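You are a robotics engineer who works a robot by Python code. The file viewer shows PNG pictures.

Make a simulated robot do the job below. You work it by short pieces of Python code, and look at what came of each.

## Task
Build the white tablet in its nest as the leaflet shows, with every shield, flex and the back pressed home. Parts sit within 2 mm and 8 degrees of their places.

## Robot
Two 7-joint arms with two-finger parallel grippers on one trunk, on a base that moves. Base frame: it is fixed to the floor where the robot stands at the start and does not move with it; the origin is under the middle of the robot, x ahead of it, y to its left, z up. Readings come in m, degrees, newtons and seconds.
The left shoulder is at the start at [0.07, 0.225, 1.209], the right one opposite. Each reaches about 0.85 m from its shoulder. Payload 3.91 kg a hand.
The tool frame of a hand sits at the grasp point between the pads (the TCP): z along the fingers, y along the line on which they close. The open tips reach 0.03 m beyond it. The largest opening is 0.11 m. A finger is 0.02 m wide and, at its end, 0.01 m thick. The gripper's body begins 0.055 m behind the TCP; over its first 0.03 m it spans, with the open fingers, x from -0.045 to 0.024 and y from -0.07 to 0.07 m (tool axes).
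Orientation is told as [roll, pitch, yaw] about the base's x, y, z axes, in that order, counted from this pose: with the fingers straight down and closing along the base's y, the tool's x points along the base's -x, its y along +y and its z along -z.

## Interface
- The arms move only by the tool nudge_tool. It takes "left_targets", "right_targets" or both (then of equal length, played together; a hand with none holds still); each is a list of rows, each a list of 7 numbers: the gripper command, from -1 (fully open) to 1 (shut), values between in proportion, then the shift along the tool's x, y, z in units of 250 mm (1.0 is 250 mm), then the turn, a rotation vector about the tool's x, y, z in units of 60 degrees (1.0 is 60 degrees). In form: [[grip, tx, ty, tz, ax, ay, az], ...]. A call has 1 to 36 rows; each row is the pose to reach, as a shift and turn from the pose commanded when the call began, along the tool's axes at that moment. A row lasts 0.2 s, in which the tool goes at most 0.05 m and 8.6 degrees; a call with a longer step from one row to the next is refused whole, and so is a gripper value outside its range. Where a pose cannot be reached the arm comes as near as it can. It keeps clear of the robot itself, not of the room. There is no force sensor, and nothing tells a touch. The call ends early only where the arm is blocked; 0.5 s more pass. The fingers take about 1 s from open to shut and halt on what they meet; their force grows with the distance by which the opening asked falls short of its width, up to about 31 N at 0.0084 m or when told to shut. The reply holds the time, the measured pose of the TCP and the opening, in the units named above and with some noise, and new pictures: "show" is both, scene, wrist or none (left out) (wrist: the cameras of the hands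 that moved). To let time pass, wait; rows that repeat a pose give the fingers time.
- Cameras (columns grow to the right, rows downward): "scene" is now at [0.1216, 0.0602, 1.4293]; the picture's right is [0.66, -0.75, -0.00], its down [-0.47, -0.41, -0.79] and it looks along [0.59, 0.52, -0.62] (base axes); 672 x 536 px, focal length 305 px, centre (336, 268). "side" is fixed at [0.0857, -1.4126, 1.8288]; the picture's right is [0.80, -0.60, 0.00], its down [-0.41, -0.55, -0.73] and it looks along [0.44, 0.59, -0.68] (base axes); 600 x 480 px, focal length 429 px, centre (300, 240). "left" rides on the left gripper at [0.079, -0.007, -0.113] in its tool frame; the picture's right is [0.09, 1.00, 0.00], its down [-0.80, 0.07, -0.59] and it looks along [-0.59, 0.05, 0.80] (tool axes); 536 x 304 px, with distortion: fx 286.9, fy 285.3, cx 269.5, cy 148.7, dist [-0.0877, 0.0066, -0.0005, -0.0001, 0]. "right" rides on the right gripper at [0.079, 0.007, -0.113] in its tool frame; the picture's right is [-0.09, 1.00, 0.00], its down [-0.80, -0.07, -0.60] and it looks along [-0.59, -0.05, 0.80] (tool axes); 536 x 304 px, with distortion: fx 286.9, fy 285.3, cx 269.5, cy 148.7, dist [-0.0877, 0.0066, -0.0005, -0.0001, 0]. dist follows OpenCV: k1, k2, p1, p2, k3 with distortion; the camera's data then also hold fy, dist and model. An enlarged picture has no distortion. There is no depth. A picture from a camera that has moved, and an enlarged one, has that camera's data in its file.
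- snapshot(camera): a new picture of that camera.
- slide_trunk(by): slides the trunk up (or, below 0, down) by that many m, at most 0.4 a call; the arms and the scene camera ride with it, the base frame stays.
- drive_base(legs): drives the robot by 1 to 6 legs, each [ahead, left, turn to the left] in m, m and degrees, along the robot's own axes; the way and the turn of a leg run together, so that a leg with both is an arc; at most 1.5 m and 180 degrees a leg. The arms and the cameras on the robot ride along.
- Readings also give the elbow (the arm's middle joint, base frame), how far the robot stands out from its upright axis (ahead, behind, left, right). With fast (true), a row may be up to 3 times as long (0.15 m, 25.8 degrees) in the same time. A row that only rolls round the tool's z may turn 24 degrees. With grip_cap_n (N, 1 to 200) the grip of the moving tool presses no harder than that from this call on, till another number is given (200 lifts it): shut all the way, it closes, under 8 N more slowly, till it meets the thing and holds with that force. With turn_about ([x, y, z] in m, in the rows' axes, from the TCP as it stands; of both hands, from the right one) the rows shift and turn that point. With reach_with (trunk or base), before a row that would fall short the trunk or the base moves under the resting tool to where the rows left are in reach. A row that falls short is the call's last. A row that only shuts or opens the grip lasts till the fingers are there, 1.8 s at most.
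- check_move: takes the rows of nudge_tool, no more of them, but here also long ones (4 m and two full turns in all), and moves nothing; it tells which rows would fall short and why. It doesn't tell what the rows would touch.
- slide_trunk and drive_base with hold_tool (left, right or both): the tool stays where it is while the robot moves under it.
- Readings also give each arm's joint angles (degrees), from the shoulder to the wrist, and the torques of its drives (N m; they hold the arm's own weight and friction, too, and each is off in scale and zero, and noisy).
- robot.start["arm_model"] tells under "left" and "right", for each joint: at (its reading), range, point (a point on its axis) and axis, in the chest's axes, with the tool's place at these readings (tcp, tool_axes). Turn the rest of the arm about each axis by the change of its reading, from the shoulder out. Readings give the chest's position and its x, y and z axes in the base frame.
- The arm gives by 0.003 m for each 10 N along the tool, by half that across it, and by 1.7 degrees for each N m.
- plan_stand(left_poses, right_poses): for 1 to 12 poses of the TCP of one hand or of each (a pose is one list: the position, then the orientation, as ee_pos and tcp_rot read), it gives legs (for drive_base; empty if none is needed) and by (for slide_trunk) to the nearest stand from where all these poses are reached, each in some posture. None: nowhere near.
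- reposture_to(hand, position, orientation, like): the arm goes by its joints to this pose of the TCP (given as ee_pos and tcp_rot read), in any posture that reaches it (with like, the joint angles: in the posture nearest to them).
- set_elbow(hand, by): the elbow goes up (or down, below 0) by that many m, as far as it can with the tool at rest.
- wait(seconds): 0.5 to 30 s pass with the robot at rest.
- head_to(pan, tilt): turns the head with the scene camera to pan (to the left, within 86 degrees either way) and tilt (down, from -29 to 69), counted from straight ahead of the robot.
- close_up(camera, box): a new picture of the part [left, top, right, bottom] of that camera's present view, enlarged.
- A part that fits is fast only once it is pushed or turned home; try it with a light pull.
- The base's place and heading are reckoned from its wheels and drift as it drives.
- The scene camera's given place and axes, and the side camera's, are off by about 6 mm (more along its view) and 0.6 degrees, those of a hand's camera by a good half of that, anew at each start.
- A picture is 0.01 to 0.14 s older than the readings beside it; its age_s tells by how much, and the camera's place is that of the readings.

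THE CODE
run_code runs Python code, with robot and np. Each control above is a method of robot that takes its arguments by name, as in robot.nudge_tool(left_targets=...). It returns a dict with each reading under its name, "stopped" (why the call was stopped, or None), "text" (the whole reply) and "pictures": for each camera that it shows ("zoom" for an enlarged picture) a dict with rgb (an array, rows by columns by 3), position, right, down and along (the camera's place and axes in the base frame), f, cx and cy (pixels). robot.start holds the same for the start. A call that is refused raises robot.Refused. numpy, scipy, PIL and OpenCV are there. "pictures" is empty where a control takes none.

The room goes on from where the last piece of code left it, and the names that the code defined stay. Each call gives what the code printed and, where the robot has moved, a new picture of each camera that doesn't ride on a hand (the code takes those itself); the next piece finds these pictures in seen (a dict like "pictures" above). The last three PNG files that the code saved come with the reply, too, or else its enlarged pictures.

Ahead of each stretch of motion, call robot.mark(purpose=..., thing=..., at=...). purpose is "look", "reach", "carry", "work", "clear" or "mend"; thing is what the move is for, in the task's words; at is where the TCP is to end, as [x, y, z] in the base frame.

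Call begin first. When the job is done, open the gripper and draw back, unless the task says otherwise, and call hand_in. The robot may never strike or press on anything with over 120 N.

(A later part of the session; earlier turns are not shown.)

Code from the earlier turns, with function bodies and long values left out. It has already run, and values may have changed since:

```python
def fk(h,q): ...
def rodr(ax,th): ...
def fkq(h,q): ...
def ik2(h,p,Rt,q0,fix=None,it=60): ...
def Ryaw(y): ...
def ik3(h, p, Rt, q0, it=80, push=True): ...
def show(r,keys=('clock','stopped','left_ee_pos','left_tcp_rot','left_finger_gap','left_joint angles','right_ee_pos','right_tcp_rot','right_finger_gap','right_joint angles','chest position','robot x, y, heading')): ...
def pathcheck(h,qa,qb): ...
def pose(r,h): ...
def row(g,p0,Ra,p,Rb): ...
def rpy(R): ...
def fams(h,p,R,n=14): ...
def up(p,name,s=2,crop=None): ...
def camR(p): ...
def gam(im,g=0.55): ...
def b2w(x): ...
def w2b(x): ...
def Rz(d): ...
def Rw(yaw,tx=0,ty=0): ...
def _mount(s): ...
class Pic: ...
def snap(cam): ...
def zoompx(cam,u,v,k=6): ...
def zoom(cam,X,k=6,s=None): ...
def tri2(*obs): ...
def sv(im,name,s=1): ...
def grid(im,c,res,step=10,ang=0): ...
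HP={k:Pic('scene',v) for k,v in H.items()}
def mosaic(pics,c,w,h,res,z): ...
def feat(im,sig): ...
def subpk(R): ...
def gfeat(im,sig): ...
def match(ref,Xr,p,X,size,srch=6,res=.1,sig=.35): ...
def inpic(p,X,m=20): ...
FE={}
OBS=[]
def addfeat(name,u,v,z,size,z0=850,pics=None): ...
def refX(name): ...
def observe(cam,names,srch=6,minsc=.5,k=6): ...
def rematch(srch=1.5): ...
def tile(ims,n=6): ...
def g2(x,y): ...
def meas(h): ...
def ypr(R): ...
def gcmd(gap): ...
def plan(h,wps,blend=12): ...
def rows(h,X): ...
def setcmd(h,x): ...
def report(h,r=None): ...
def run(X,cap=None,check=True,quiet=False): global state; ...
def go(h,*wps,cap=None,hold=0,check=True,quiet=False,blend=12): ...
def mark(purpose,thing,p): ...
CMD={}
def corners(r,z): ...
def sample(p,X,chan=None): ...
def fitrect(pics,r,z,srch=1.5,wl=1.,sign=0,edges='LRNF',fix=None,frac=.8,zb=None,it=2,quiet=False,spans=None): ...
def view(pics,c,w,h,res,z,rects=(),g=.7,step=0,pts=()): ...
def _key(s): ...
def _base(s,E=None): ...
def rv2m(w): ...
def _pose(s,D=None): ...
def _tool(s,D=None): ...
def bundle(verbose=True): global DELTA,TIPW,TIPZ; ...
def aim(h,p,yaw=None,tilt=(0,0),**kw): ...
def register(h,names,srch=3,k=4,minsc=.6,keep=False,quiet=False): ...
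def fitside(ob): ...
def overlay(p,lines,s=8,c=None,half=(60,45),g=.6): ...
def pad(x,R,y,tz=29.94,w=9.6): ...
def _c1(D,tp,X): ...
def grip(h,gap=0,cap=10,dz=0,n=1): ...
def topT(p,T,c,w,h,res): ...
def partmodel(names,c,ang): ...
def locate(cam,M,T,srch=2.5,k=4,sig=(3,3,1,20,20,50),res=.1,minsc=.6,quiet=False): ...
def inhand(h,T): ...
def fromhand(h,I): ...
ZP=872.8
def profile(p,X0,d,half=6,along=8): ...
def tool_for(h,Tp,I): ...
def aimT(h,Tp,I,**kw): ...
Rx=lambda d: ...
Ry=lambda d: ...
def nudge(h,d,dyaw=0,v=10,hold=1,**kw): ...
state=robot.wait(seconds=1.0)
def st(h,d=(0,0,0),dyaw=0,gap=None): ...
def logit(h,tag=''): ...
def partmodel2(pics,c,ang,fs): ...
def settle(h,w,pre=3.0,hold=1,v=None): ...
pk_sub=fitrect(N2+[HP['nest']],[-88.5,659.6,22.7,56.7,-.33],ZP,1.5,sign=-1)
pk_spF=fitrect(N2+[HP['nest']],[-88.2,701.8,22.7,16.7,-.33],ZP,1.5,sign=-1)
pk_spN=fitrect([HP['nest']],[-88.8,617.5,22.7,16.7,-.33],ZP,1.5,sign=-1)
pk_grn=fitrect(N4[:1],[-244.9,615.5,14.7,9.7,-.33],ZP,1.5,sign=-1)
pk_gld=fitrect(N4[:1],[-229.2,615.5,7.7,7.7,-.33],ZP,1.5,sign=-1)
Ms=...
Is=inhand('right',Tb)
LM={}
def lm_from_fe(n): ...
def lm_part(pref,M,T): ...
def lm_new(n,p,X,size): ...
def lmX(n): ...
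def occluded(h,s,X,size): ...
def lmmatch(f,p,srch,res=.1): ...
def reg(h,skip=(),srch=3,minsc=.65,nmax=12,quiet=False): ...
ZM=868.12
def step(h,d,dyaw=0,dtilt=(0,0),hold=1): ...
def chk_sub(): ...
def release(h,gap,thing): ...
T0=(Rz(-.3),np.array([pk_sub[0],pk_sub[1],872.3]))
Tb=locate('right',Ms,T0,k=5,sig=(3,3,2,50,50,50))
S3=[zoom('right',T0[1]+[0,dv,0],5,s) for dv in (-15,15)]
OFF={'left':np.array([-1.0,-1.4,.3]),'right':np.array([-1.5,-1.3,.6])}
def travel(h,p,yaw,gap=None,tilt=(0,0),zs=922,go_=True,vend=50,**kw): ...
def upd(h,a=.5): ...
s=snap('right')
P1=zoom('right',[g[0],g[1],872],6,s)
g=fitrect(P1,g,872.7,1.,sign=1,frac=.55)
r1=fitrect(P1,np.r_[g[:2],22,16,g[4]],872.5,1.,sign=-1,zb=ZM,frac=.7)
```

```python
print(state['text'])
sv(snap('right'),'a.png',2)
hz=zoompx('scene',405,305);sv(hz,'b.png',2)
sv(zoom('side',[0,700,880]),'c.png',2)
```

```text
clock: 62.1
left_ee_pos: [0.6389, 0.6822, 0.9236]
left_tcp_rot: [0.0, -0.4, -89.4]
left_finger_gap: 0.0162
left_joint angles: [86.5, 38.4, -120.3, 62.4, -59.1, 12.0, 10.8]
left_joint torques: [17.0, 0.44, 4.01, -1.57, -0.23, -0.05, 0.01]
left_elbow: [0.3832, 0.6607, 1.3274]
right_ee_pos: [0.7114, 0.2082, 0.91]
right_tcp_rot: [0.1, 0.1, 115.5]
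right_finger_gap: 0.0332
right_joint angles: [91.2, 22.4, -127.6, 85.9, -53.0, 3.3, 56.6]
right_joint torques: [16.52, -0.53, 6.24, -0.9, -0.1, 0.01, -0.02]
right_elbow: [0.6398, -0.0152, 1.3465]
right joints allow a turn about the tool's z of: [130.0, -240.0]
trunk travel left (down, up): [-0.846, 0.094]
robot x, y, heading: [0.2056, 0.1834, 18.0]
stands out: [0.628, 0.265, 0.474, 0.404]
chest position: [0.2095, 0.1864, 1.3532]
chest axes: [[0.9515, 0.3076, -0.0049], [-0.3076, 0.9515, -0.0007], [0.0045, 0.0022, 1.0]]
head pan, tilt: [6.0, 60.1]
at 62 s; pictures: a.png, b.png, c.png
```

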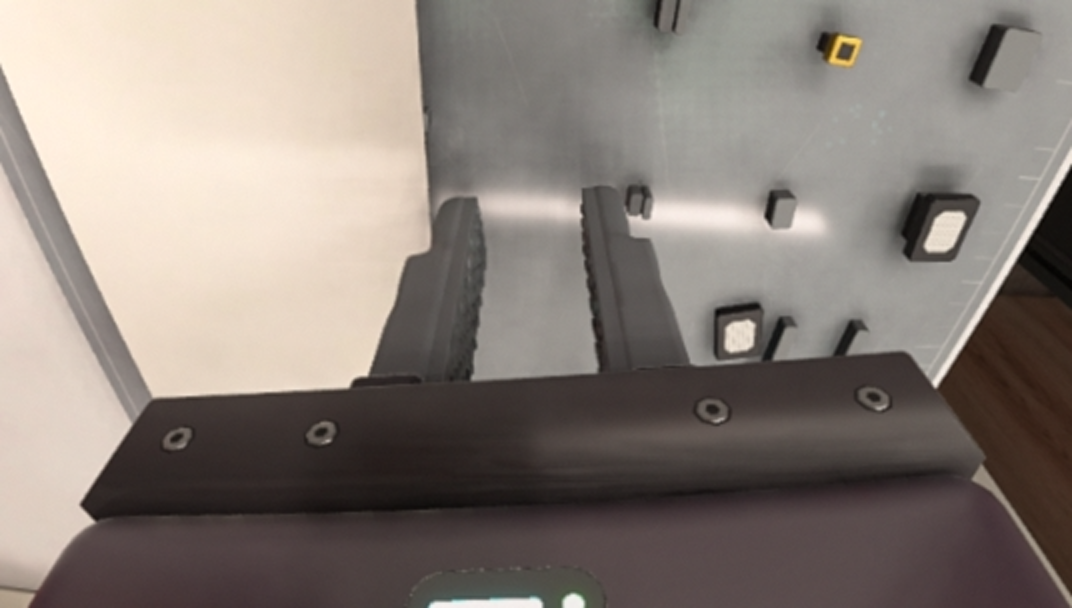

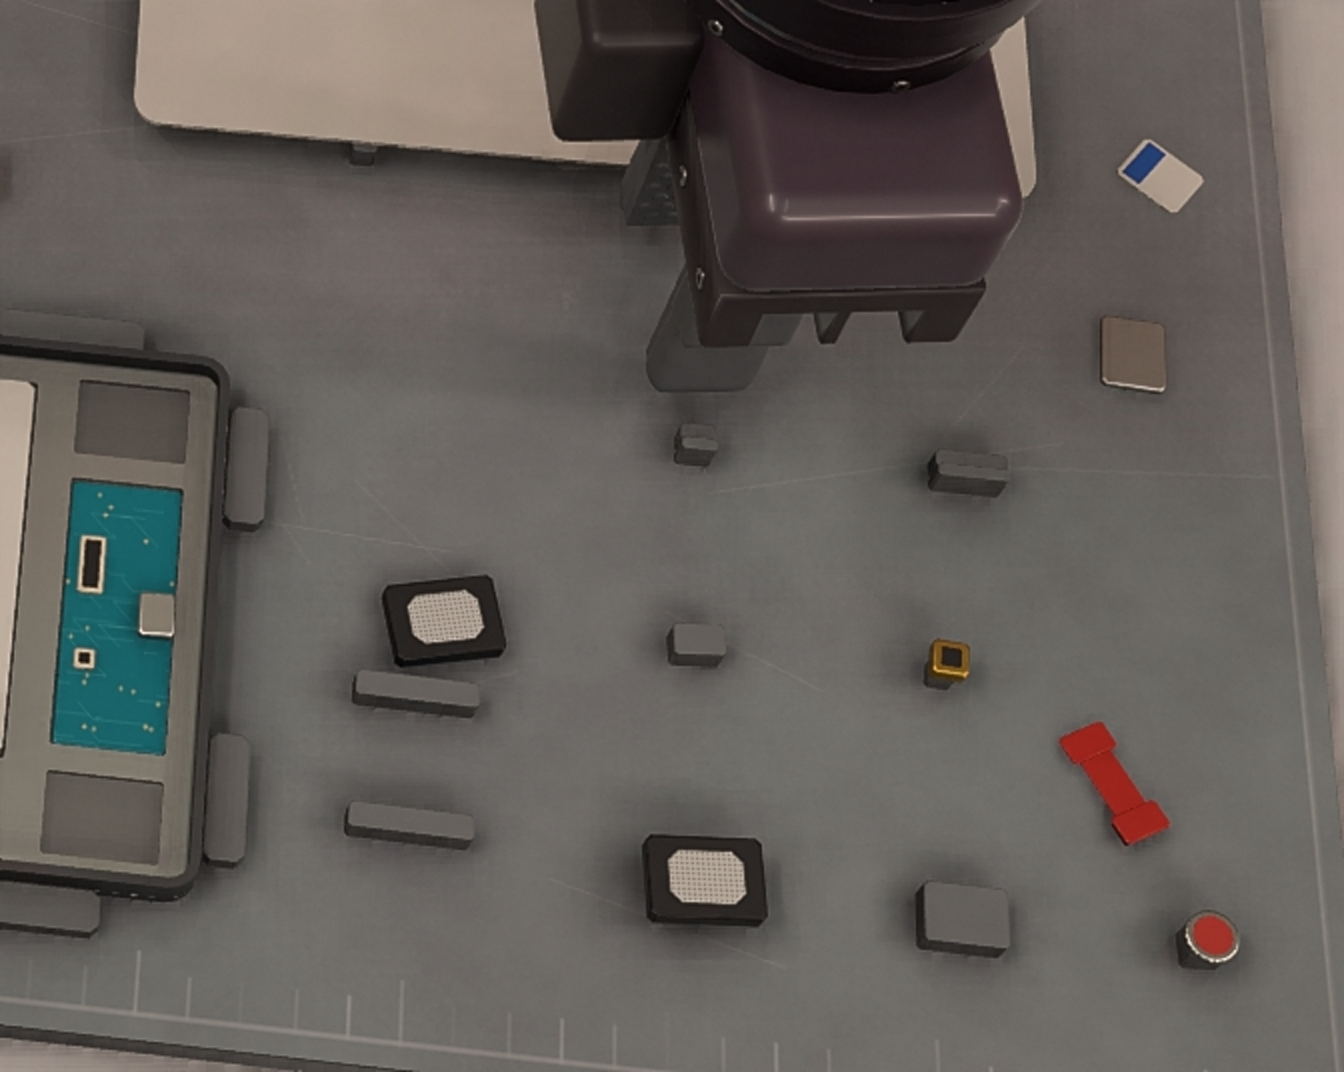

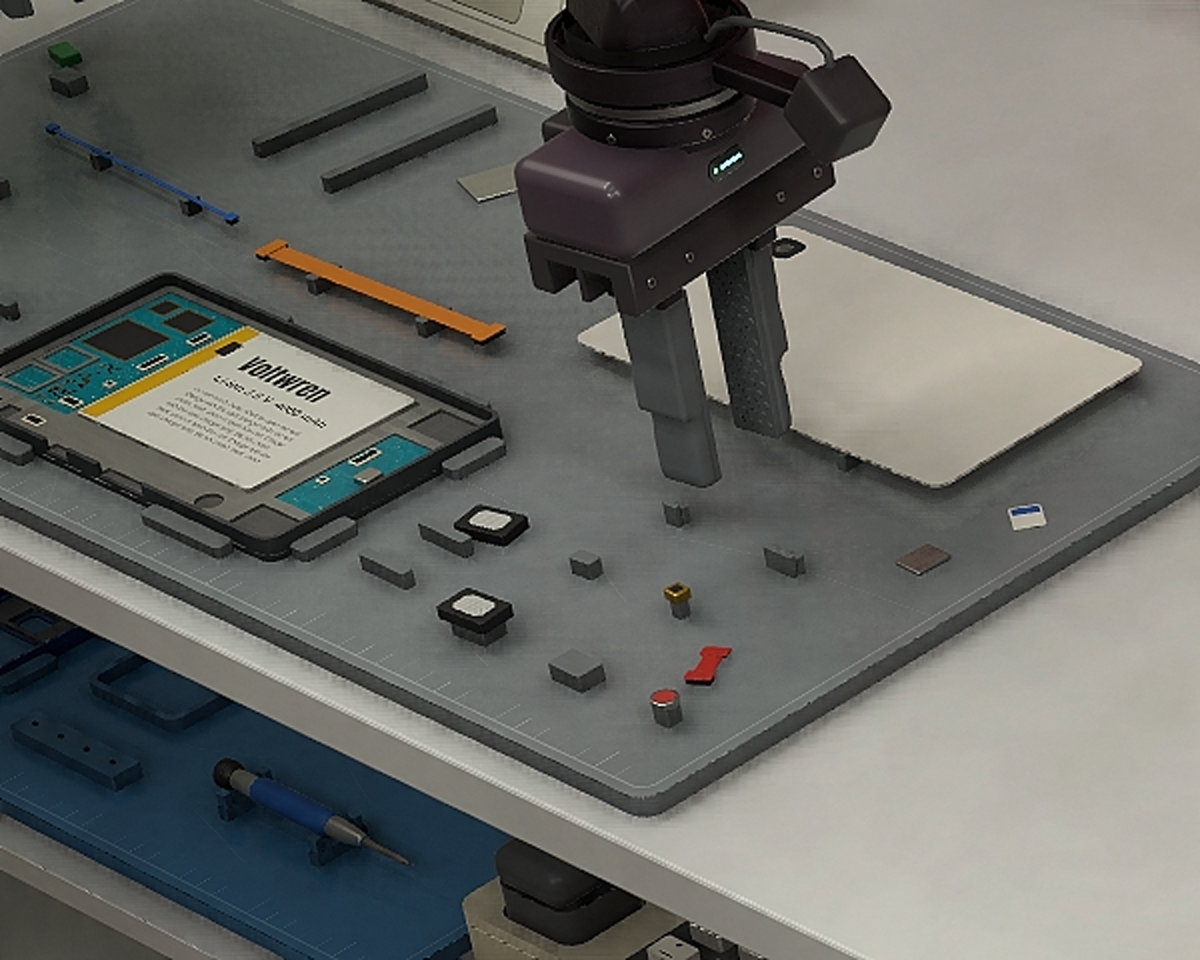

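```python
state=robot.wait(seconds=.5);report('right')
def headcheck(names=None):
    s=snap('scene');out={}
    for n in names or LM:
        p=zoom('scene',lmX(n),6,s);px,sc=lmmatch(LM[n],p,4,) ;Y=p.onz(*px,lmX(n)[2]);out[n]=(round(float(sc),2),tuple((Y-lmX(n))[:2].round(1).tolist()))
    print(out)
headcheck([n for n in LM if not n.startswith('tk')])
HZ={k:zoom('scene',[u,v,872]) for k,(u,v) in dict(nest=(-165,660),L1=(-400,770),L2=(-400,650),far=(-200,820),R=(40,660)).items()}
sv(view(list(HZ.values()),(-165,730),680,360,.42,872),'a.png')
```

```text
right t=62.9 tcp [ 19.98 741.48 910.25] ypr [97.71 -0.25  0.01] meas-cmd [-2.27  0.78  0.85] [ 0.05 -0.25  0.01] gap 24.2 q [  91   22 -128   86  -53    4   56] chestz 1.353 
{'ngreen': (0.97, (0.0, -0.2)), 'nsq': (0.97, (0.0, -0.2)), 'nconn': (0.98, (0.0, -0.2)), 'oflexL': (0.98, (0.1, -0.0)), 'oflexR': (0.97, (-0.1, -0.0)), 'coaxR': (0.96, (-0.0, 0.0)), 'yflex': (0.98, (0.0, 0.1)), 'shL': (0.97, (0.0, 0.1)), 'rcard': (0.98, (0.0, 0.0)), 'camring': (0.9, (0.0, -0.1)), 'spkF': (0.12, (3.6, -3.5)), 'bcard': (0.99, (-0.0, 0.0)), 'tick1': (0.96, (-0.0, 0.0)), 'tick2': (0.97, (-0.0, 0.0)), 'bump': (0.98, (-0.0, -0.0)), 'batf0': (0.98, (-0.1, -0.1)), 'batf1': (0.98, (-0.1, -0.1)), 'batf2': (0.92, (-0.0, -0.1)), 'batf3': (0.92, (0.0, -0.0)), 'batf4': (0.98, (-0.1, -0.1)), 'mchipS': (0.96, (-0.5, -0.3)), 'mconn1': (0.93, (-0.3, -0.3)), 'mconn2': (0.86, (-0.2, -0.4)), 'mconn4': (0.72, (-0.0, -0.5)), 'mslots': (0.89, (-0.1, -0.4)), 'mchipL': (0.96, (-0.4, -0.3)), 'subf0': (0.92, (0.1, -0.1)), 'subf1': (0.86, (0.1, -0.1)), 'subf2': (0.95, (0.2, -0.1)), 'subf3': (0.81, (0.0, -0.2))}
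at 63 s; pictures: scene, side, a.png
```

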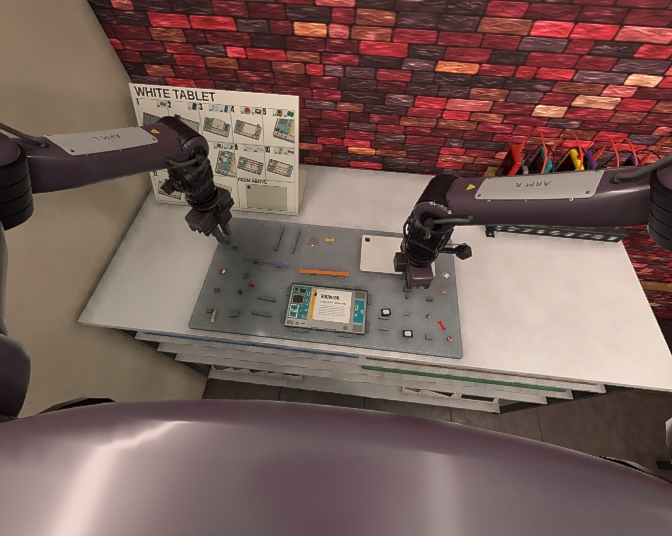

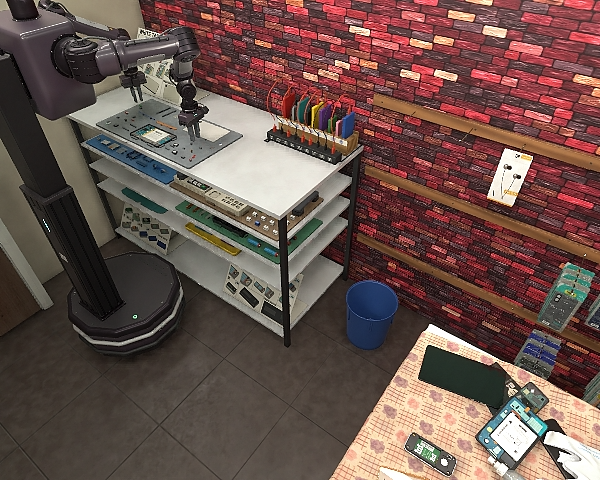

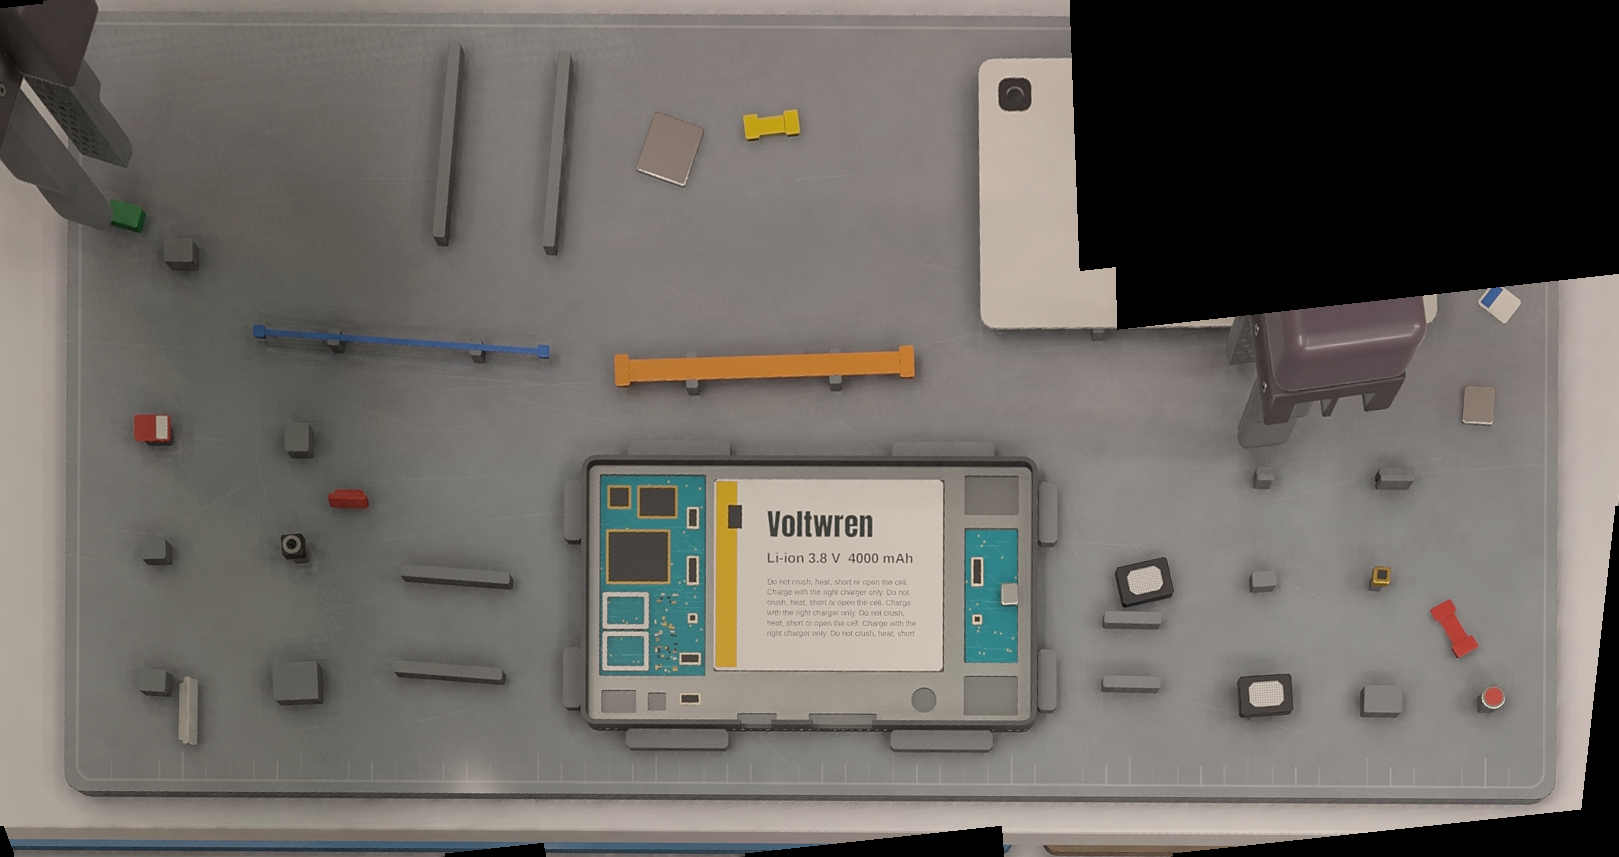

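```python
LM.pop('spkF')
def refresh(names):
    s=snap('scene')
    for n in names:
        p=zoom('scene',lmX(n),6,s);px,sc=lmmatch(LM[n],p,2);d=p.onz(*px,lmX(n)[2])-lmX(n)
        if sc>.7: LM[n]['T']=(LM[n]['T'][0],LM[n]['T'][1]+d)
refresh([n for n in LM if n[0] in 'nm' or n.startswith('sub') or n.startswith('bat')])
hn=HZ['nest']
pk_spF=fitrect(hn,pk_spF,ZP,.8,sign=-1);pk_spN=fitrect(hn,pk_spN,ZP,.8,sign=-1);a_=fitrect(HP['nest'],pk_spF,ZP,.8,sign=-1)
pk_grn[1]-=.2;pk_gld[1]-=.2
for n,X,sz_ in (('nround',(-117.3,615.5,ZP),14),('nrR',(-100,690.7,ZP),(8,12)),('nrR2',(-100,628.1,ZP),(8,12))): lm_new(n,hn,X,sz_)
g=fitrect(HZ['R'],[-24.3,666,14.1,10.1,10],872.7,1.5,sign=1,frac=.55)
spF=np.r_[g[:2],22,16,g[4]];pg=g[:2]+Rz(g[4])[:2,1]*3
mark('reach','speaker',[pg[0],pg[1],901])
travel('right',[pg[0],pg[1],911],180+g[4],28)
reg('right');report('right');upd('right')
s=snap('right');P1=zoom('right',[g[0],g[1],872],6,s)
g=fitrect(P1,g,872.7,1.,sign=1,frac=.55);r1=fitrect(P1,np.r_[g[:2],22,16,g[4]],872.5,1.,sign=-1,zb=ZM,frac=.7)
sv(view(P1,g[:2],40,40,.05,872.7,[g,r1]),'a.png');sv(s,'b.png',2)
```

```text
rect [-88.77 701.76  22.68  16.73   0.02] res {'F': (10, 0.04), 'L': (10, 0.08), 'N': (10, 0.05), 'R': (10, 0.07)}
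rect [-89.12 617.77  22.71  16.74  -0.41] res {'F': (10, 0.06), 'L': (10, 0.08), 'N': (10, 0.03), 'R': (10, 0.06)}
rect [-88.59 701.69  22.76  16.7   -0.25] res {'F': (10, 0.05), 'L': (10, 0.07), 'N': (10, 0.05), 'R': (10, 0.08)}
rect [-24.34 666.17  14.13  10.15  12.99] res {'F': (10, 0.07), 'L': (10, 0.05), 'N': (10, 0.08), 'R': (10, 0.06)}
right t=66.3 tcp [-25.23 668.16 911.  ] ypr [193.13  -0.14  -0.37] meas-cmd [-1.41 -1.83  0.4 ] [ 0.14 -0.14 -0.37] gap 28.6 q [  89   20 -124   98  -56   -5  -27] chestz 1.355 
reg [-1.1   1.05 -0.12  1.35  4.06 -0.27] sd [0.07 0.11 0.23] {'subf3': 0.04, 'subf2': 0.29, 'subf0': 0.15, 'subf1': 0.09, 'nrR': 0.1, 'nrR2': 0.04, 'batf3': 0.11, 'nround': 0.07, 'batf1': 0.2, 'tk-110': 0.02, 'batf2': 0.04, 'tk-155': 0.14}
right t=66.3 tcp [-26.33 669.21 910.89] ypr [193.12   0.07  -0.25] meas-cmd [-2.51 -0.78  0.29] [ 0.13  0.07 -0.25] gap 28.6 q [  89   20 -124   98  -56   -5  -27] chestz 1.355 
rect [-24.46 666.17  14.     9.99  12.74] res {'F': (10, 0.02), 'L': (10, 0.02), 'N': (10, 0.02), 'R': (10, 0.01)}
rect [-24.44 666.14  21.93  15.64  12.83] res {'F': (10, 0.02), 'L': (10, 0.01), 'N': (10, 0.02), 'R': (10, 0.02)}
at 66 s; pictures: scene, side, a.png, b.png
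```

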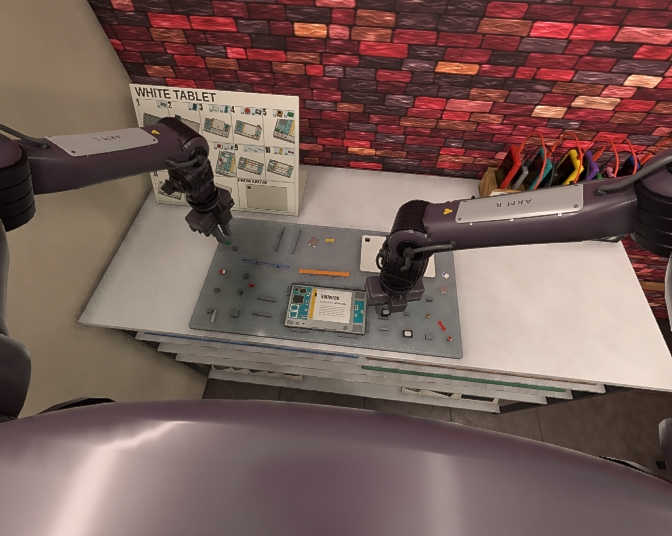

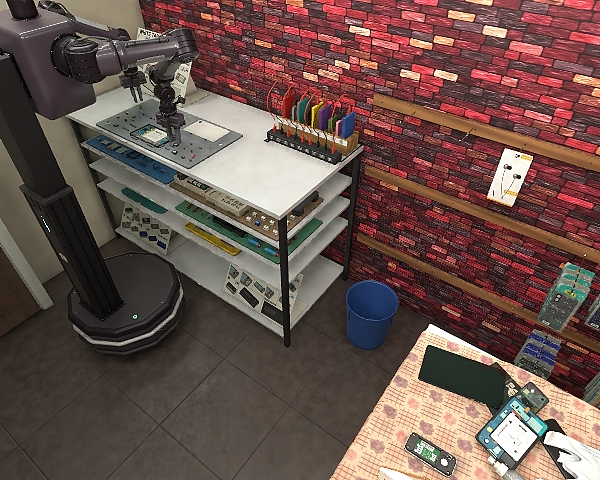

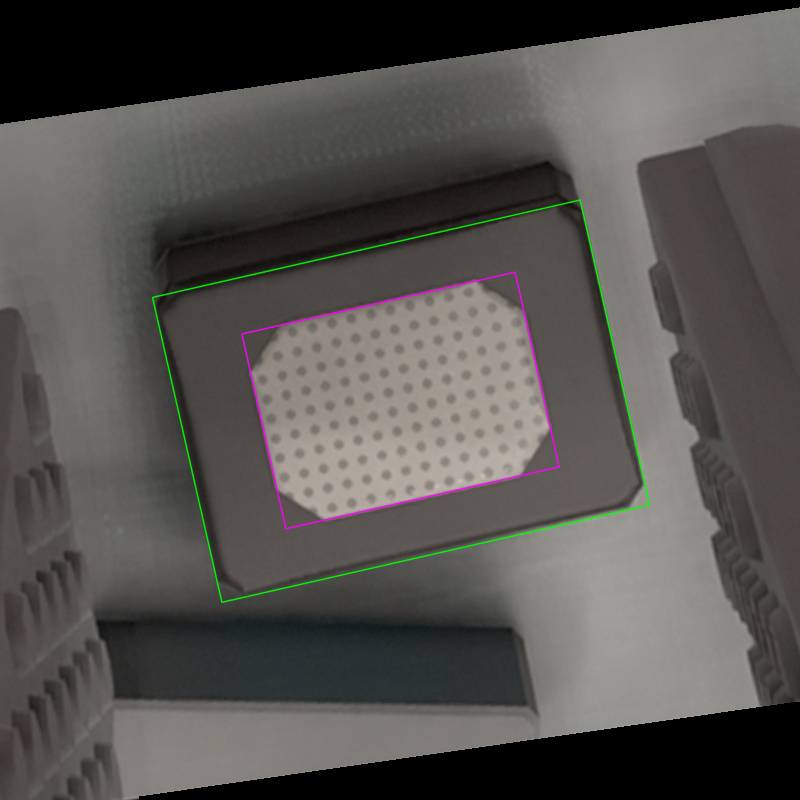

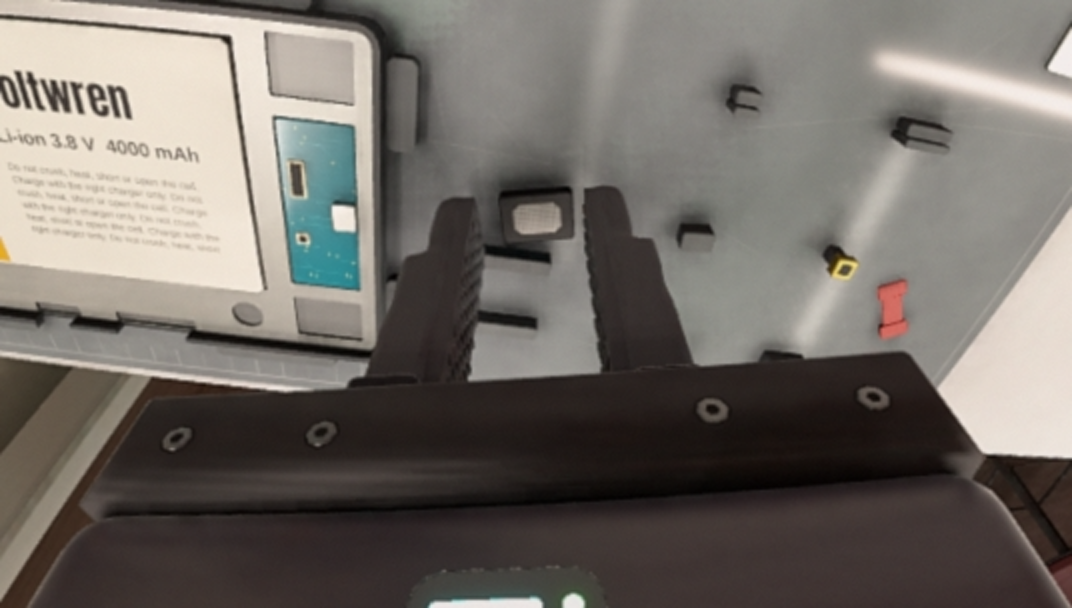

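```python
for n,z in (('gold',878.5),('rflex',870.6),('motor',878.3),('spkN',879.7)): FE[n]['X']=FE[n]['ref'].onz(*FE[n]['px'],z)
for n in ['nround']: FE[n]['X']=FE[n]['ref'].onz(*FE[n]['px'],ZP)
o1=observe('right',['gold','rflex','nround'],srch=4,k=5)
for n in ['gold','rflex']:
    o=[o for o in OBS if o['n']==n][-1];X,e=tri2((FE[n]['ref'],*FE[n]['px']),(o['p'],*o['px']));print(n,X,e);FE[n]['X']=X;lm_from_fe(n)
def ptool(h,r,z):
    return inhand(h,(Rz(r[4]),np.array([r[0],r[1],z])))
pg=g[:2]+Rz(g[4])[:2,1]*3
settle('right',aim('right',[pg[0],pg[1],900.9],180+g[4]),pre=5)
reg('right',quiet=True);report('right');upd('right')
grip('right',0,10)
reg('right',quiet=True);report('right')
P1=zoom('right',[g[0],g[1],872],6);g=fitrect(P1,g,872.7,1.2,sign=1,frac=.55);I1=ptool('right',g,872.7);print(I1[1],ypr(meas('right')[1])[0]-g[4])
sv(view(P1,g[:2],40,40,.07,872.7,[g]),'a.png')
```

```text
right gold sc 0.54 d [-0.06 -0.39] 
right rflex sc 0.71 d [-1.11  1.49] 
right nround sc 0.75 d [0.04 0.03] 
gold [ 73.1529 665.7596 878.8175] [0.0999 0.0999]
rflex [106.5168 646.7082 869.1157] [0.1106 0.1106]
right t=67.2 tcp [-24.23 668.23 901.98] ypr [192.56  -0.06   0.22] meas-cmd [-1.62 -1.66  1.36] [-0.05  0.01 -0.02] gap 28.6 q [  88   20 -125   97  -55   -6  -27] chestz 1.355 
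right t=68.4 tcp [-24.02 667.95 900.36] ypr [192.69  -0.     0.03] meas-cmd [-1.41 -1.94 -0.25] [ 0.08  0.07 -0.22] gap 21.3 q [  88   21 -125   97  -54   -6  -28] chestz 1.355 
right t=68.4 tcp [-24.27 668.95 901.61] ypr [192.59   0.1    0.03] meas-cmd [-1.65 -0.94  1.  ] [-0.02  0.17 -0.21] gap 21.3 q [  88   21 -125   97  -54   -6  -28] chestz 1.355 
rect [-23.8  666.4   14.03   9.99  12.7 ] res {'F': (10, 0.0), 'L': (10, 0.0), 'N': (10, 0.0), 'R': (10, 0.0)}
[-2.601  -0.0506 28.91  ] -180.1158891926031
at 68 s; pictures: scene, side, a.png
```

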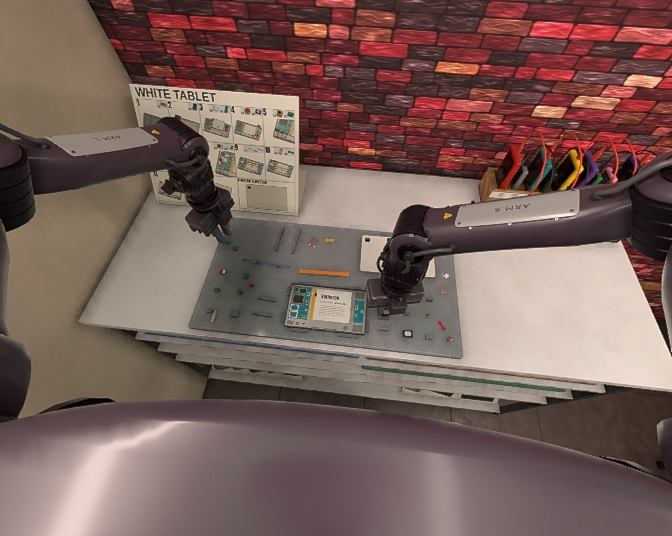

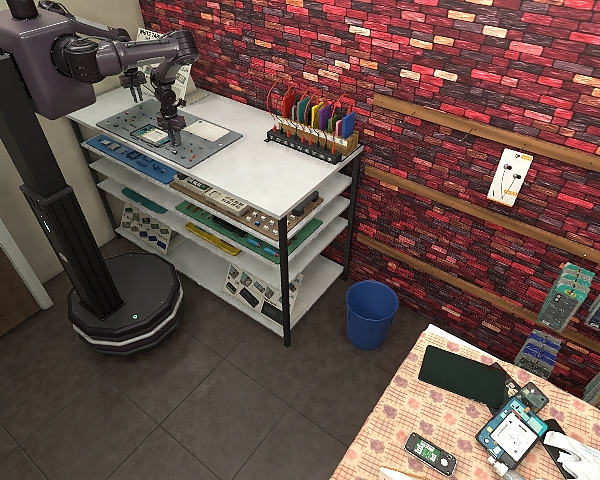

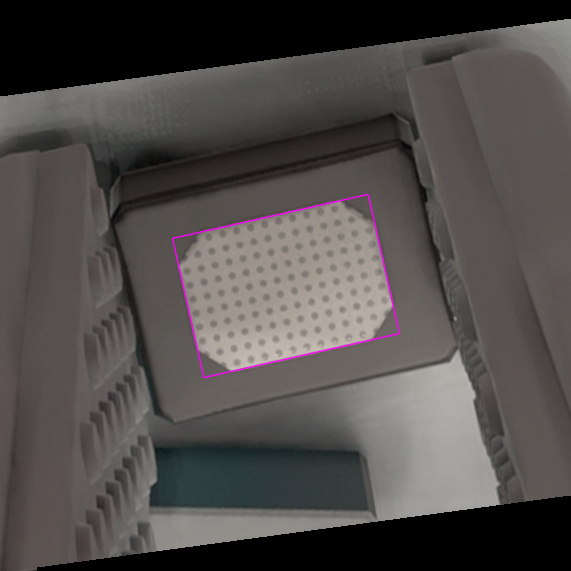

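```python
def toolgoal(h,I,u,v,z,ang):
    x,y=tool_for(h,(Rz(ang),np.array([u,v,z])),I);return x,y
def align(h,I,tgt,ztop,measure,tol=.45,tries=4,atol=1.0,skip=(),first=True):
    """bring the held part (top face origin) over tgt=(u,v,ang) with its top at ztop"""
    for k in range(tries+1):
        reg(h,skip=skip,quiet=True);upd(h);T=fromhand(h,I);a0=np.degrees(np.arctan2(T[0][1,0],T[0][0,0]))
        r=measure(T[1],a0);I=inhand(h,(Rz(r[-1]-a0)@T[0],np.array([r[0],r[1],T[1][2]])))
        e=np.array([r[0]-tgt[0],r[1]-tgt[1],T[1][2]-ztop]);ea=(r[-1]-tgt[2]+180)%360-180
        print(k,'err',e.round(2),'ang',round(ea,2),'off',(meas(h)[0]-CMD[h]['p']).round(2),'inhand',I[1].round(2))
        if (np.abs(e[:2]).max()<tol and abs(ea)<atol and -.8<e[2]<1.5) or k==tries: break
        x,y=toolgoal(h,I,tgt[0],tgt[1],ztop,tgt[2]);d=x-OFF[h]-CMD[h]['p']
        if np.linalg.norm(d)<1.1: d[2]=1.15 if e[2]<.6 else -1.15
        step(h,d,-ea if abs(ea)>.45 else 0)
    return I,e
def m_spk(X,a):
    global P1
    P1=zoom('right',X,6);return fitrect(P1,[X[0],X[1],14,10,a],X[2],1.2,sign=1,frac=.55,quiet=True)
tg=(-88.7,701.7,-.25);zt=878.4+(30-I1[1][2])
x,y=toolgoal('right',I1,*tg[:2],zt,tg[2]);print(x,y)
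mark('carry','speaker',x)
travel('right',x+[0,0,3],y[0],tilt=(0,0),zs=921,vend=40)
I1,e=align('right',I1,tg,zt,m_spk)
sv(view(P1,tg[:2],40,40,.07,zt,[(pk_spF,ZP)]),'a.png')
```

```text
[-88.5825 704.2836 908.4014] [179.6341   0.0998   0.033 ]
right t=70.2 tcp [-89.23 704.04 910.31] ypr [179.63  -0.22  -0.1 ] meas-cmd [-2.38 -1.49 -0.24] [-0.   -0.22 -0.1 ] gap 21.3 q [  85   10 -119   83  -60   -2  -16] chestz 1.354 
0 err [ 0.12 -0.05  2.87] ang -0.32 off [-1.78 -1.23  0.72] inhand [-2.6  -0.05 28.91]
1 err [ 0.31  0.37 -0.31] ang -0.1 off [-1.52 -0.81  0.47] inhand [-2.6  -0.05 28.91]
at 71 s; pictures: scene, side, a.png
```

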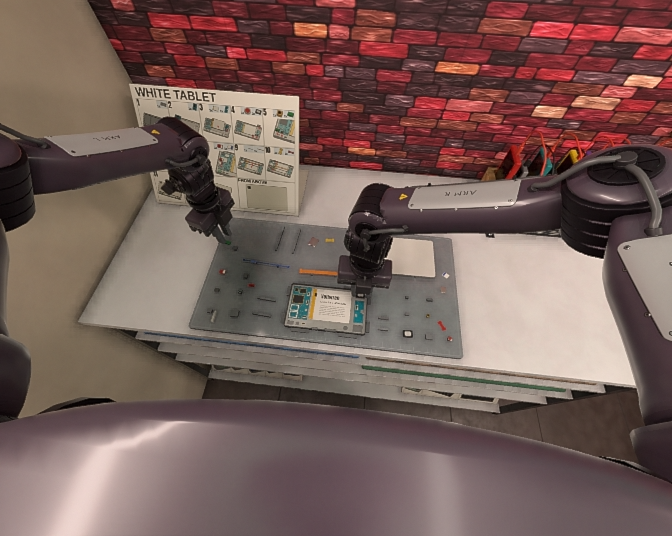

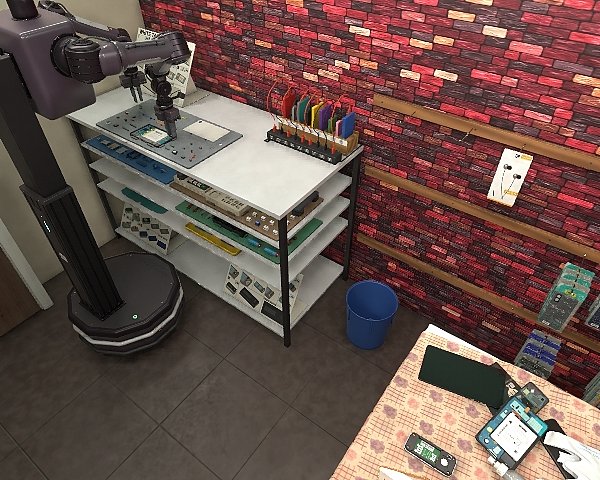

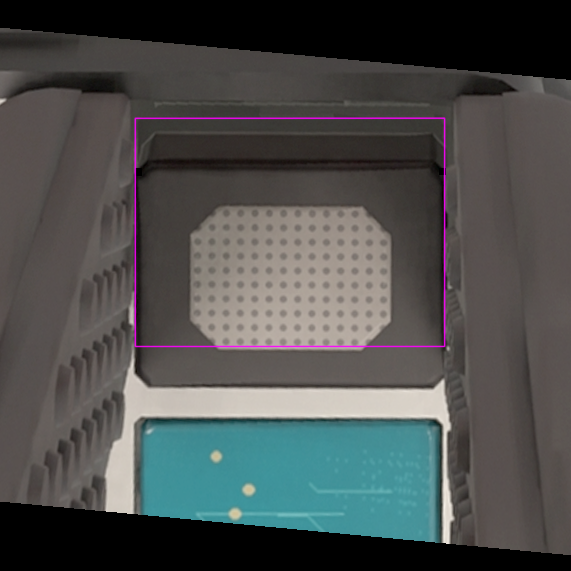

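```python
release('right',27,'speaker')
reg('right',quiet=True);report('right');upd('right')
P1=zoom('right',[tg[0],tg[1],875.9],6)
r1=fitrect(P1,[tg[0],tg[1],14,10,-.3],875.9,1.5,sign=1,frac=.55);print(r1[:2]-tg[:2])
sv(view(P1,tg[:2],40,34,.05,875.9,[(pk_spF,ZP),(np.r_[r1[:2],22,16,r1[4]],875.7)]),'a.png')
```

```text
right t=71.4 tcp [-88.42 705.09 908.33] ypr [179.65  -0.13  -0.15] meas-cmd [-1.58 -0.44  0.72] [ 0.02 -0.13 -0.15] gap 27.7 q [  85   10 -119   83  -60   -2  -16] chestz 1.354 
rect [-89.08 701.7   14.02   9.99  -0.23] res {'F': (10, 0.0), 'L': (10, 0.0), 'N': (10, 0.02), 'R': (10, 0.0)}
[-0.3783 -0.0044]
at 71 s; pictures: scene, side, a.png
```

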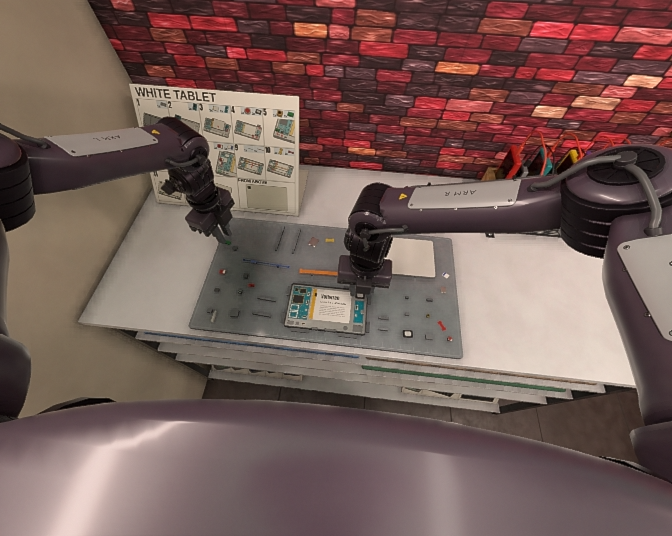

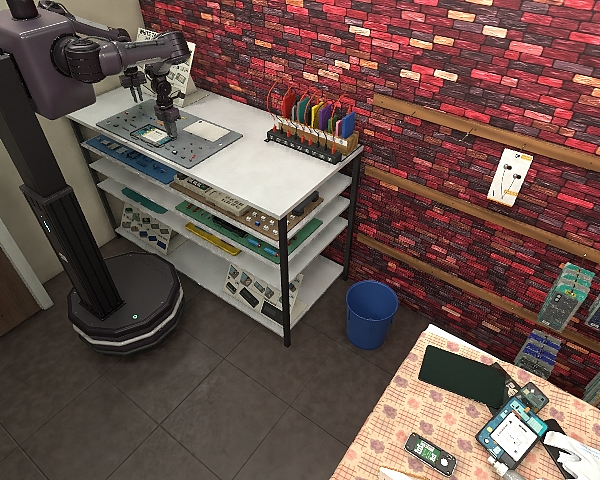

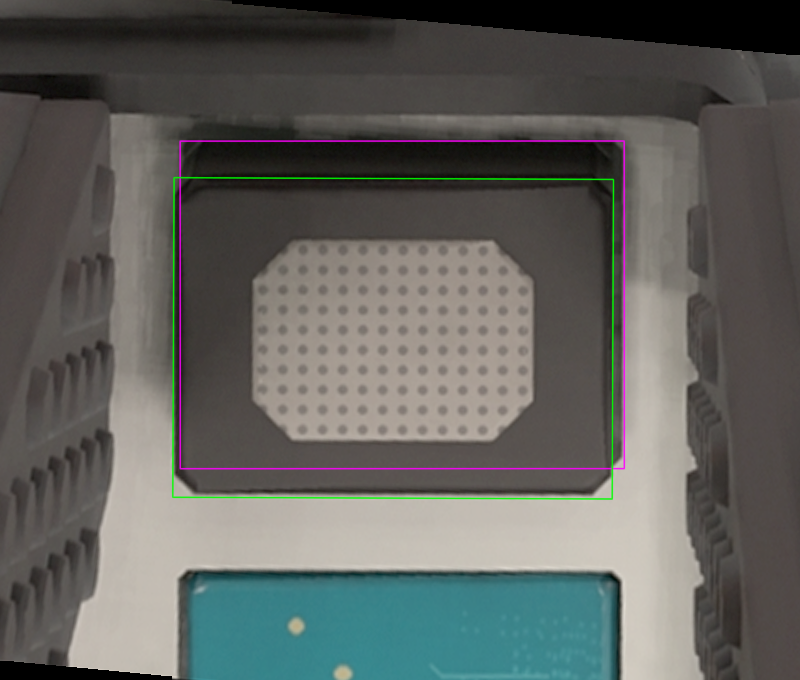

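```python
def pick(h,thing,X,ang,yawrel,gap,depth,measure,off=(0,0),cap=10,hover=8,skip=(),zs=922,width=None,dotravel=True):
    """X: top-face centre; off: grip point in the part's frame"""
    pg=X[:2]+Rz(ang)[:2,:2]@off
    if dotravel:
        mark('reach',thing,[pg[0],pg[1],X[2]+30-depth])
        travel(h,[pg[0],pg[1],X[2]+30+hover],ang+yawrel,gap,zs=zs,quiet=True)
    reg(h,skip=skip);upd(h);report(h)
    r=measure(np.array(X,float),ang);print('part',np.round(r,2))
    assert np.linalg.norm(r[:2]-X[:2])<2 and abs(state[h+'_finger_gap']*1000-gap)<1.5
    pg=r[:2]+Rz(r[-1])[:2,:2]@off;goal=np.r_[pg,X[2]+29.9-depth]
    w=aim(h,goal,r[-1]+yawrel,gap=gap);w['p']=goal-OFF[h]
    settle(h,w,pre=4,hold=0)
    reg(h,skip=skip,quiet=True);upd(h);x,_=report(h);print('goal',goal.round(2))
    return r,goal
def close(h,X,r,goal,measure,cap=10,skip=(),width=None,zt=.5):
    x=meas(h)[0];dz=goal[2]-x[2]
    grip(h,0,cap,dz=dz*.8 if dz<-zt else 0)
    reg(h,skip=skip,quiet=True);upd(h);report(h)
    r=measure(np.r_[r[:2],X[2]],r[-1]);I=inhand(h,(Rz(r[-1]),np.r_[r[:2],X[2]]));print('part',np.round(r,2),'in hand',I[1].round(2),'tips below top',round(29.9-I[1][2],2))
    if width: assert abs(state[h+'_finger_gap']*1000-width+.6)<1.0
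    return I
hz=zoom('scene',[25,616,879]);g=fitrect(hz,[25.5,616,14,10,1],879.7,2,sign=1,frac=.55)
X=np.r_[g[:2],879.7]
r,goal=pick('right','speaker',X,g[4],180,28,1.6,m_spk)
I1=close('right',X,r,goal,m_spk,width=22)
sv(view(P1,g[:2],40,40,.07,879.7),'a.png')
hz=zoom('scene',[-88,700,876]);r1=fitrect(hz,[-88.9,701.7,14,10,-.3],875.9,1.5,sign=1,frac=.55)
```

```text
rect [ 24.97 616.11  14.12  10.11   5.5 ] res {'F': (10, 0.02), 'L': (10, 0.09), 'N': (10, 0.02), 'R': (10, 0.09)}
reg [ 0.47  1.51  0.55 -0.78  2.13 -0.84] sd [0.11 0.1  0.08] {'rflex': 0.28, 'tk-60': 0.05, 'tk115': 0.06, 'subf3': 0.32, 'subf1': 0.07, 'nrR2': 0.08, 'tk-110': 0.05, 'nround': 0.09, 'tk-155': 0.07}
right t=73.3 tcp [ 26.94 615.93 917.54] ypr [185.31   0.29  -0.01] meas-cmd [ 0.36 -0.91  0.51] [-0.2   0.29 -0.01] gap 27.7 q [  89   34 -126  112  -56  -14  -22] chestz 1.358 
part [ 24.89 616.    14.04  10.02   3.78]
right t=74.4 tcp [ 24.36 615.91 908.78] ypr [184.04  -0.29  -0.16] meas-cmd [-1.15 -0.91  1.37] [ 0.06  0.   -0.17] gap 27.7 q [  87   32 -126  110  -56  -14  -20] chestz 1.358 
goal [ 24.89 616.   908.  ]
right t=75.9 tcp [ 23.74 614.63 907.37] ypr [184.09  -0.45  -0.23] meas-cmd [-1.77 -2.19  0.58] [ 0.11 -0.17 -0.24] gap 21.7 q [  87   32 -126  110  -56  -14  -20] chestz 1.358 
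right t=75.9 tcp [ 24.76 616.38 907.98] ypr [184.08  -0.35  -0.35] meas-cmd [-0.75 -0.44  1.19] [ 0.1  -0.07 -0.36] gap 21.7 q [  87   32 -126  110  -56  -14  -20] chestz 1.358 
part [ 24.91 616.21  14.03  10.02   4.13] in hand [-0.02 -0.04 28.28] tips below top 1.62
rect [-89.02 701.46  13.99  10.02   1.17] res {'F': (10, 0.08), 'L': (10, 0.06), 'N': (10, 0.08), 'R': (10, 0.05)}
at 76 s; pictures: scene, side, a.png
```

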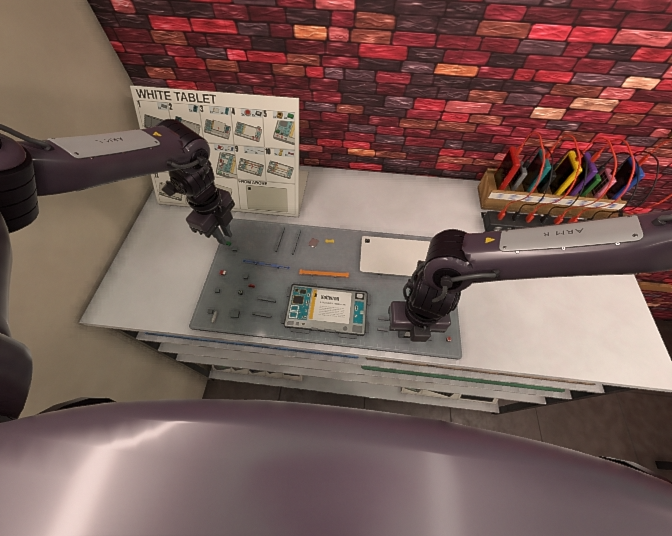

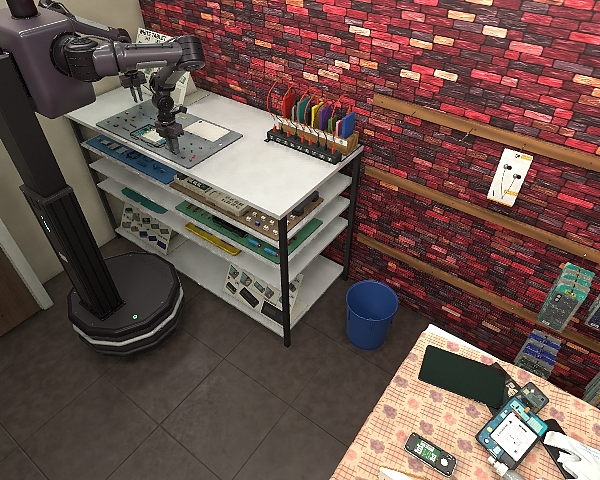

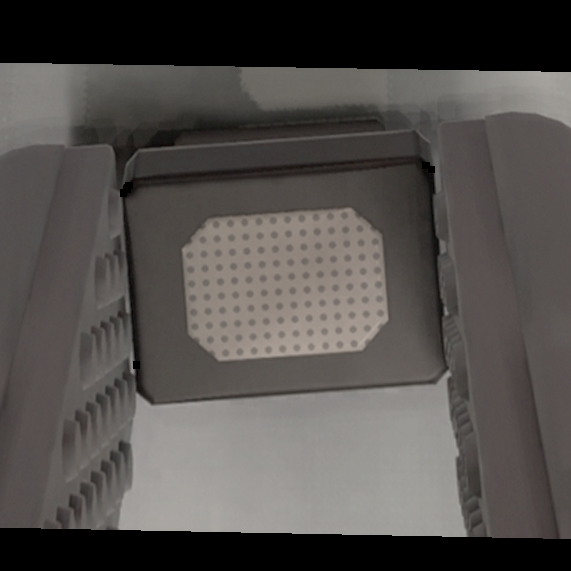

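```python
lm_new('spk1',hz,[-89.05,701.6,875.8],(18,14));LM.pop('nrR')
def carry(h,thing,I,tg,zt,measure,pre=3,zs=922,**kw):
    x,y=toolgoal(h,I,tg[0],tg[1],zt,tg[2]);mark('carry',thing,x)
    travel(h,x+[0,0,pre],y[0],zs=zs,vend=40,quiet=True)
    return align(h,I,tg,zt,measure,**kw)
tg=(-89.1,617.75,-.3);zt=878.4+(29.9-I1[1][2])
I1,e=carry('right','speaker',I1,tg,zt,m_spk,zs=924)
if np.abs(e[:2]).max()<.5:
    release('right',27,'speaker')
    reg('right',quiet=True);report('right');upd('right')
    P1=zoom('right',[tg[0],tg[1],875.9],6)
    r1=fitrect(P1,[tg[0],tg[1],14,10,-.3],875.85,1.5,sign=1,frac=.55);print(r1[:2]-tg[:2])
sv(view(P1,tg[:2],40,34,.05,875.9,[(pk_spN,ZP)]),'a.png')
```

```text
0 err [-0.22 -0.51  3.79] ang 0.61 off [-0.79 -1.25  1.88] inhand [-0.01 -0.05 28.28]
1 err [-0.42 -0.34 -0.45] ang -0.26 off [-1.   -1.29  1.03] inhand [-0.01 -0.03 28.28]
right t=79.0 tcp [-90.13 617.71 907.9 ] ypr [179.03   0.05  -0.16] meas-cmd [-1.71 -1.17  1.08] [-0.01  0.05 -0.16] gap 26.3 q [  82   13 -118   99  -61  -12   -4] chestz 1.359 
rect [-90.33 617.26  14.13  10.08   0.87] res {'F': (10, 0.03), 'L': (10, 0.04), 'N': (10, 0.02), 'R': (10, 0.04)}
[-1.2258 -0.4899]
at 79 s; pictures: scene, side, a.png
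```

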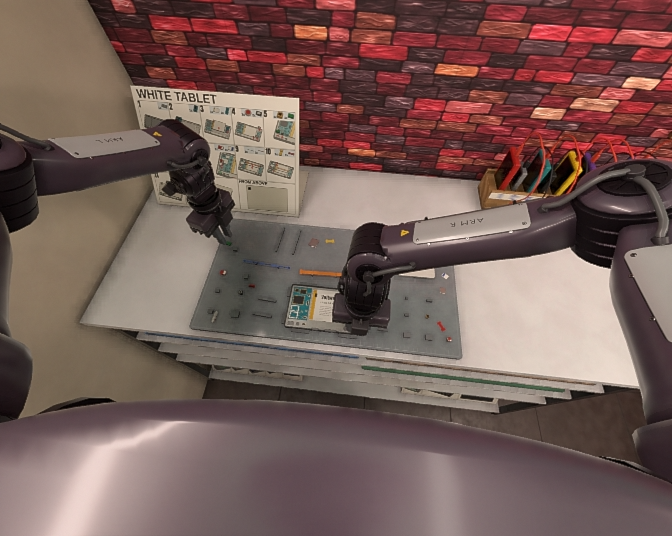

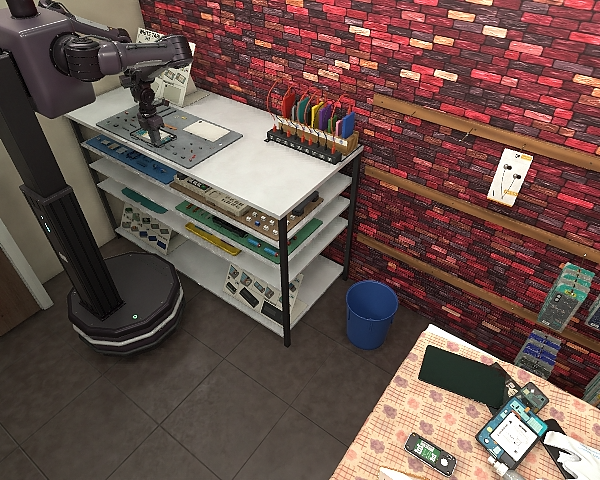

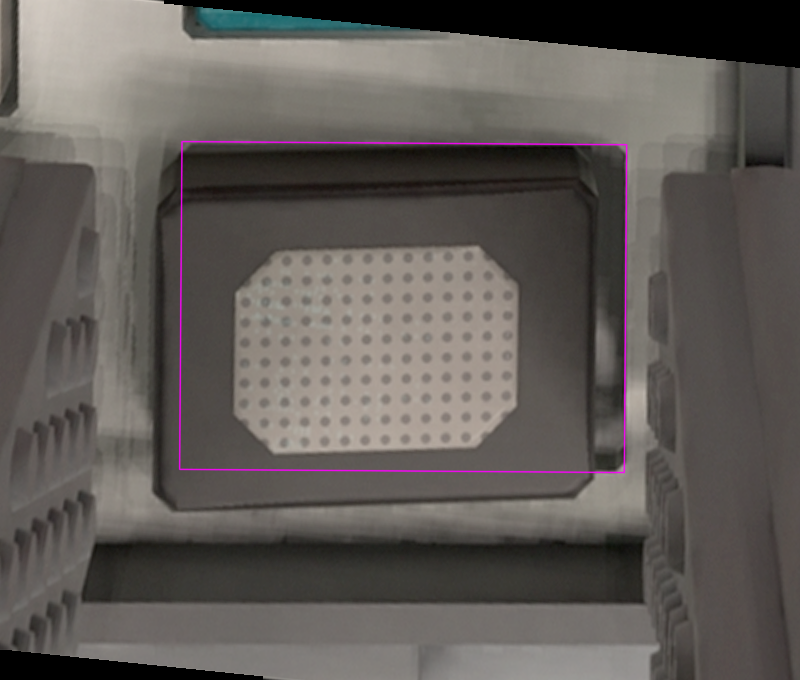

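```python
mark('mend','speaker',[-89.7,617.3,907.2])
a=st('right',(-3.0,-.3,-.3));a[4]-=6
b=a.copy();b[0]+=3.5;b[2]-=.4
run({'right':np.array([a,(a+b)/2,b,b])},check=False,quiet=True)
reg('right',quiet=True);report('right')
P1=zoom('right',[tg[0],tg[1],875.9],6)
r1=fitrect(P1,[tg[0],tg[1],14,10,-.3],875.85,1.5,sign=1,frac=.55);print(r1[:2]-tg[:2])
sv(view(P1,tg[:2],40,34,.05,875.9,[(pk_spN,ZP)]),'a.png')
```

```text
right t=79.9 tcp [-88.89 617.38 908.53] ypr [179.01  -5.91   0.16] meas-cmd [-0.97 -1.21  2.41] [-0.03  0.09  0.16] gap 26.8 q [  83    8 -119   95  -67  -10   -1] chestz 1.360 
rect [-88.91 617.74  14.04  10.01   0.04] res {'F': (10, 0.0), 'L': (10, 0.0), 'N': (10, 0.0), 'R': (10, 0.0)}
[ 0.1883 -0.0089]
at 80 s; pictures: scene, side, a.png
```

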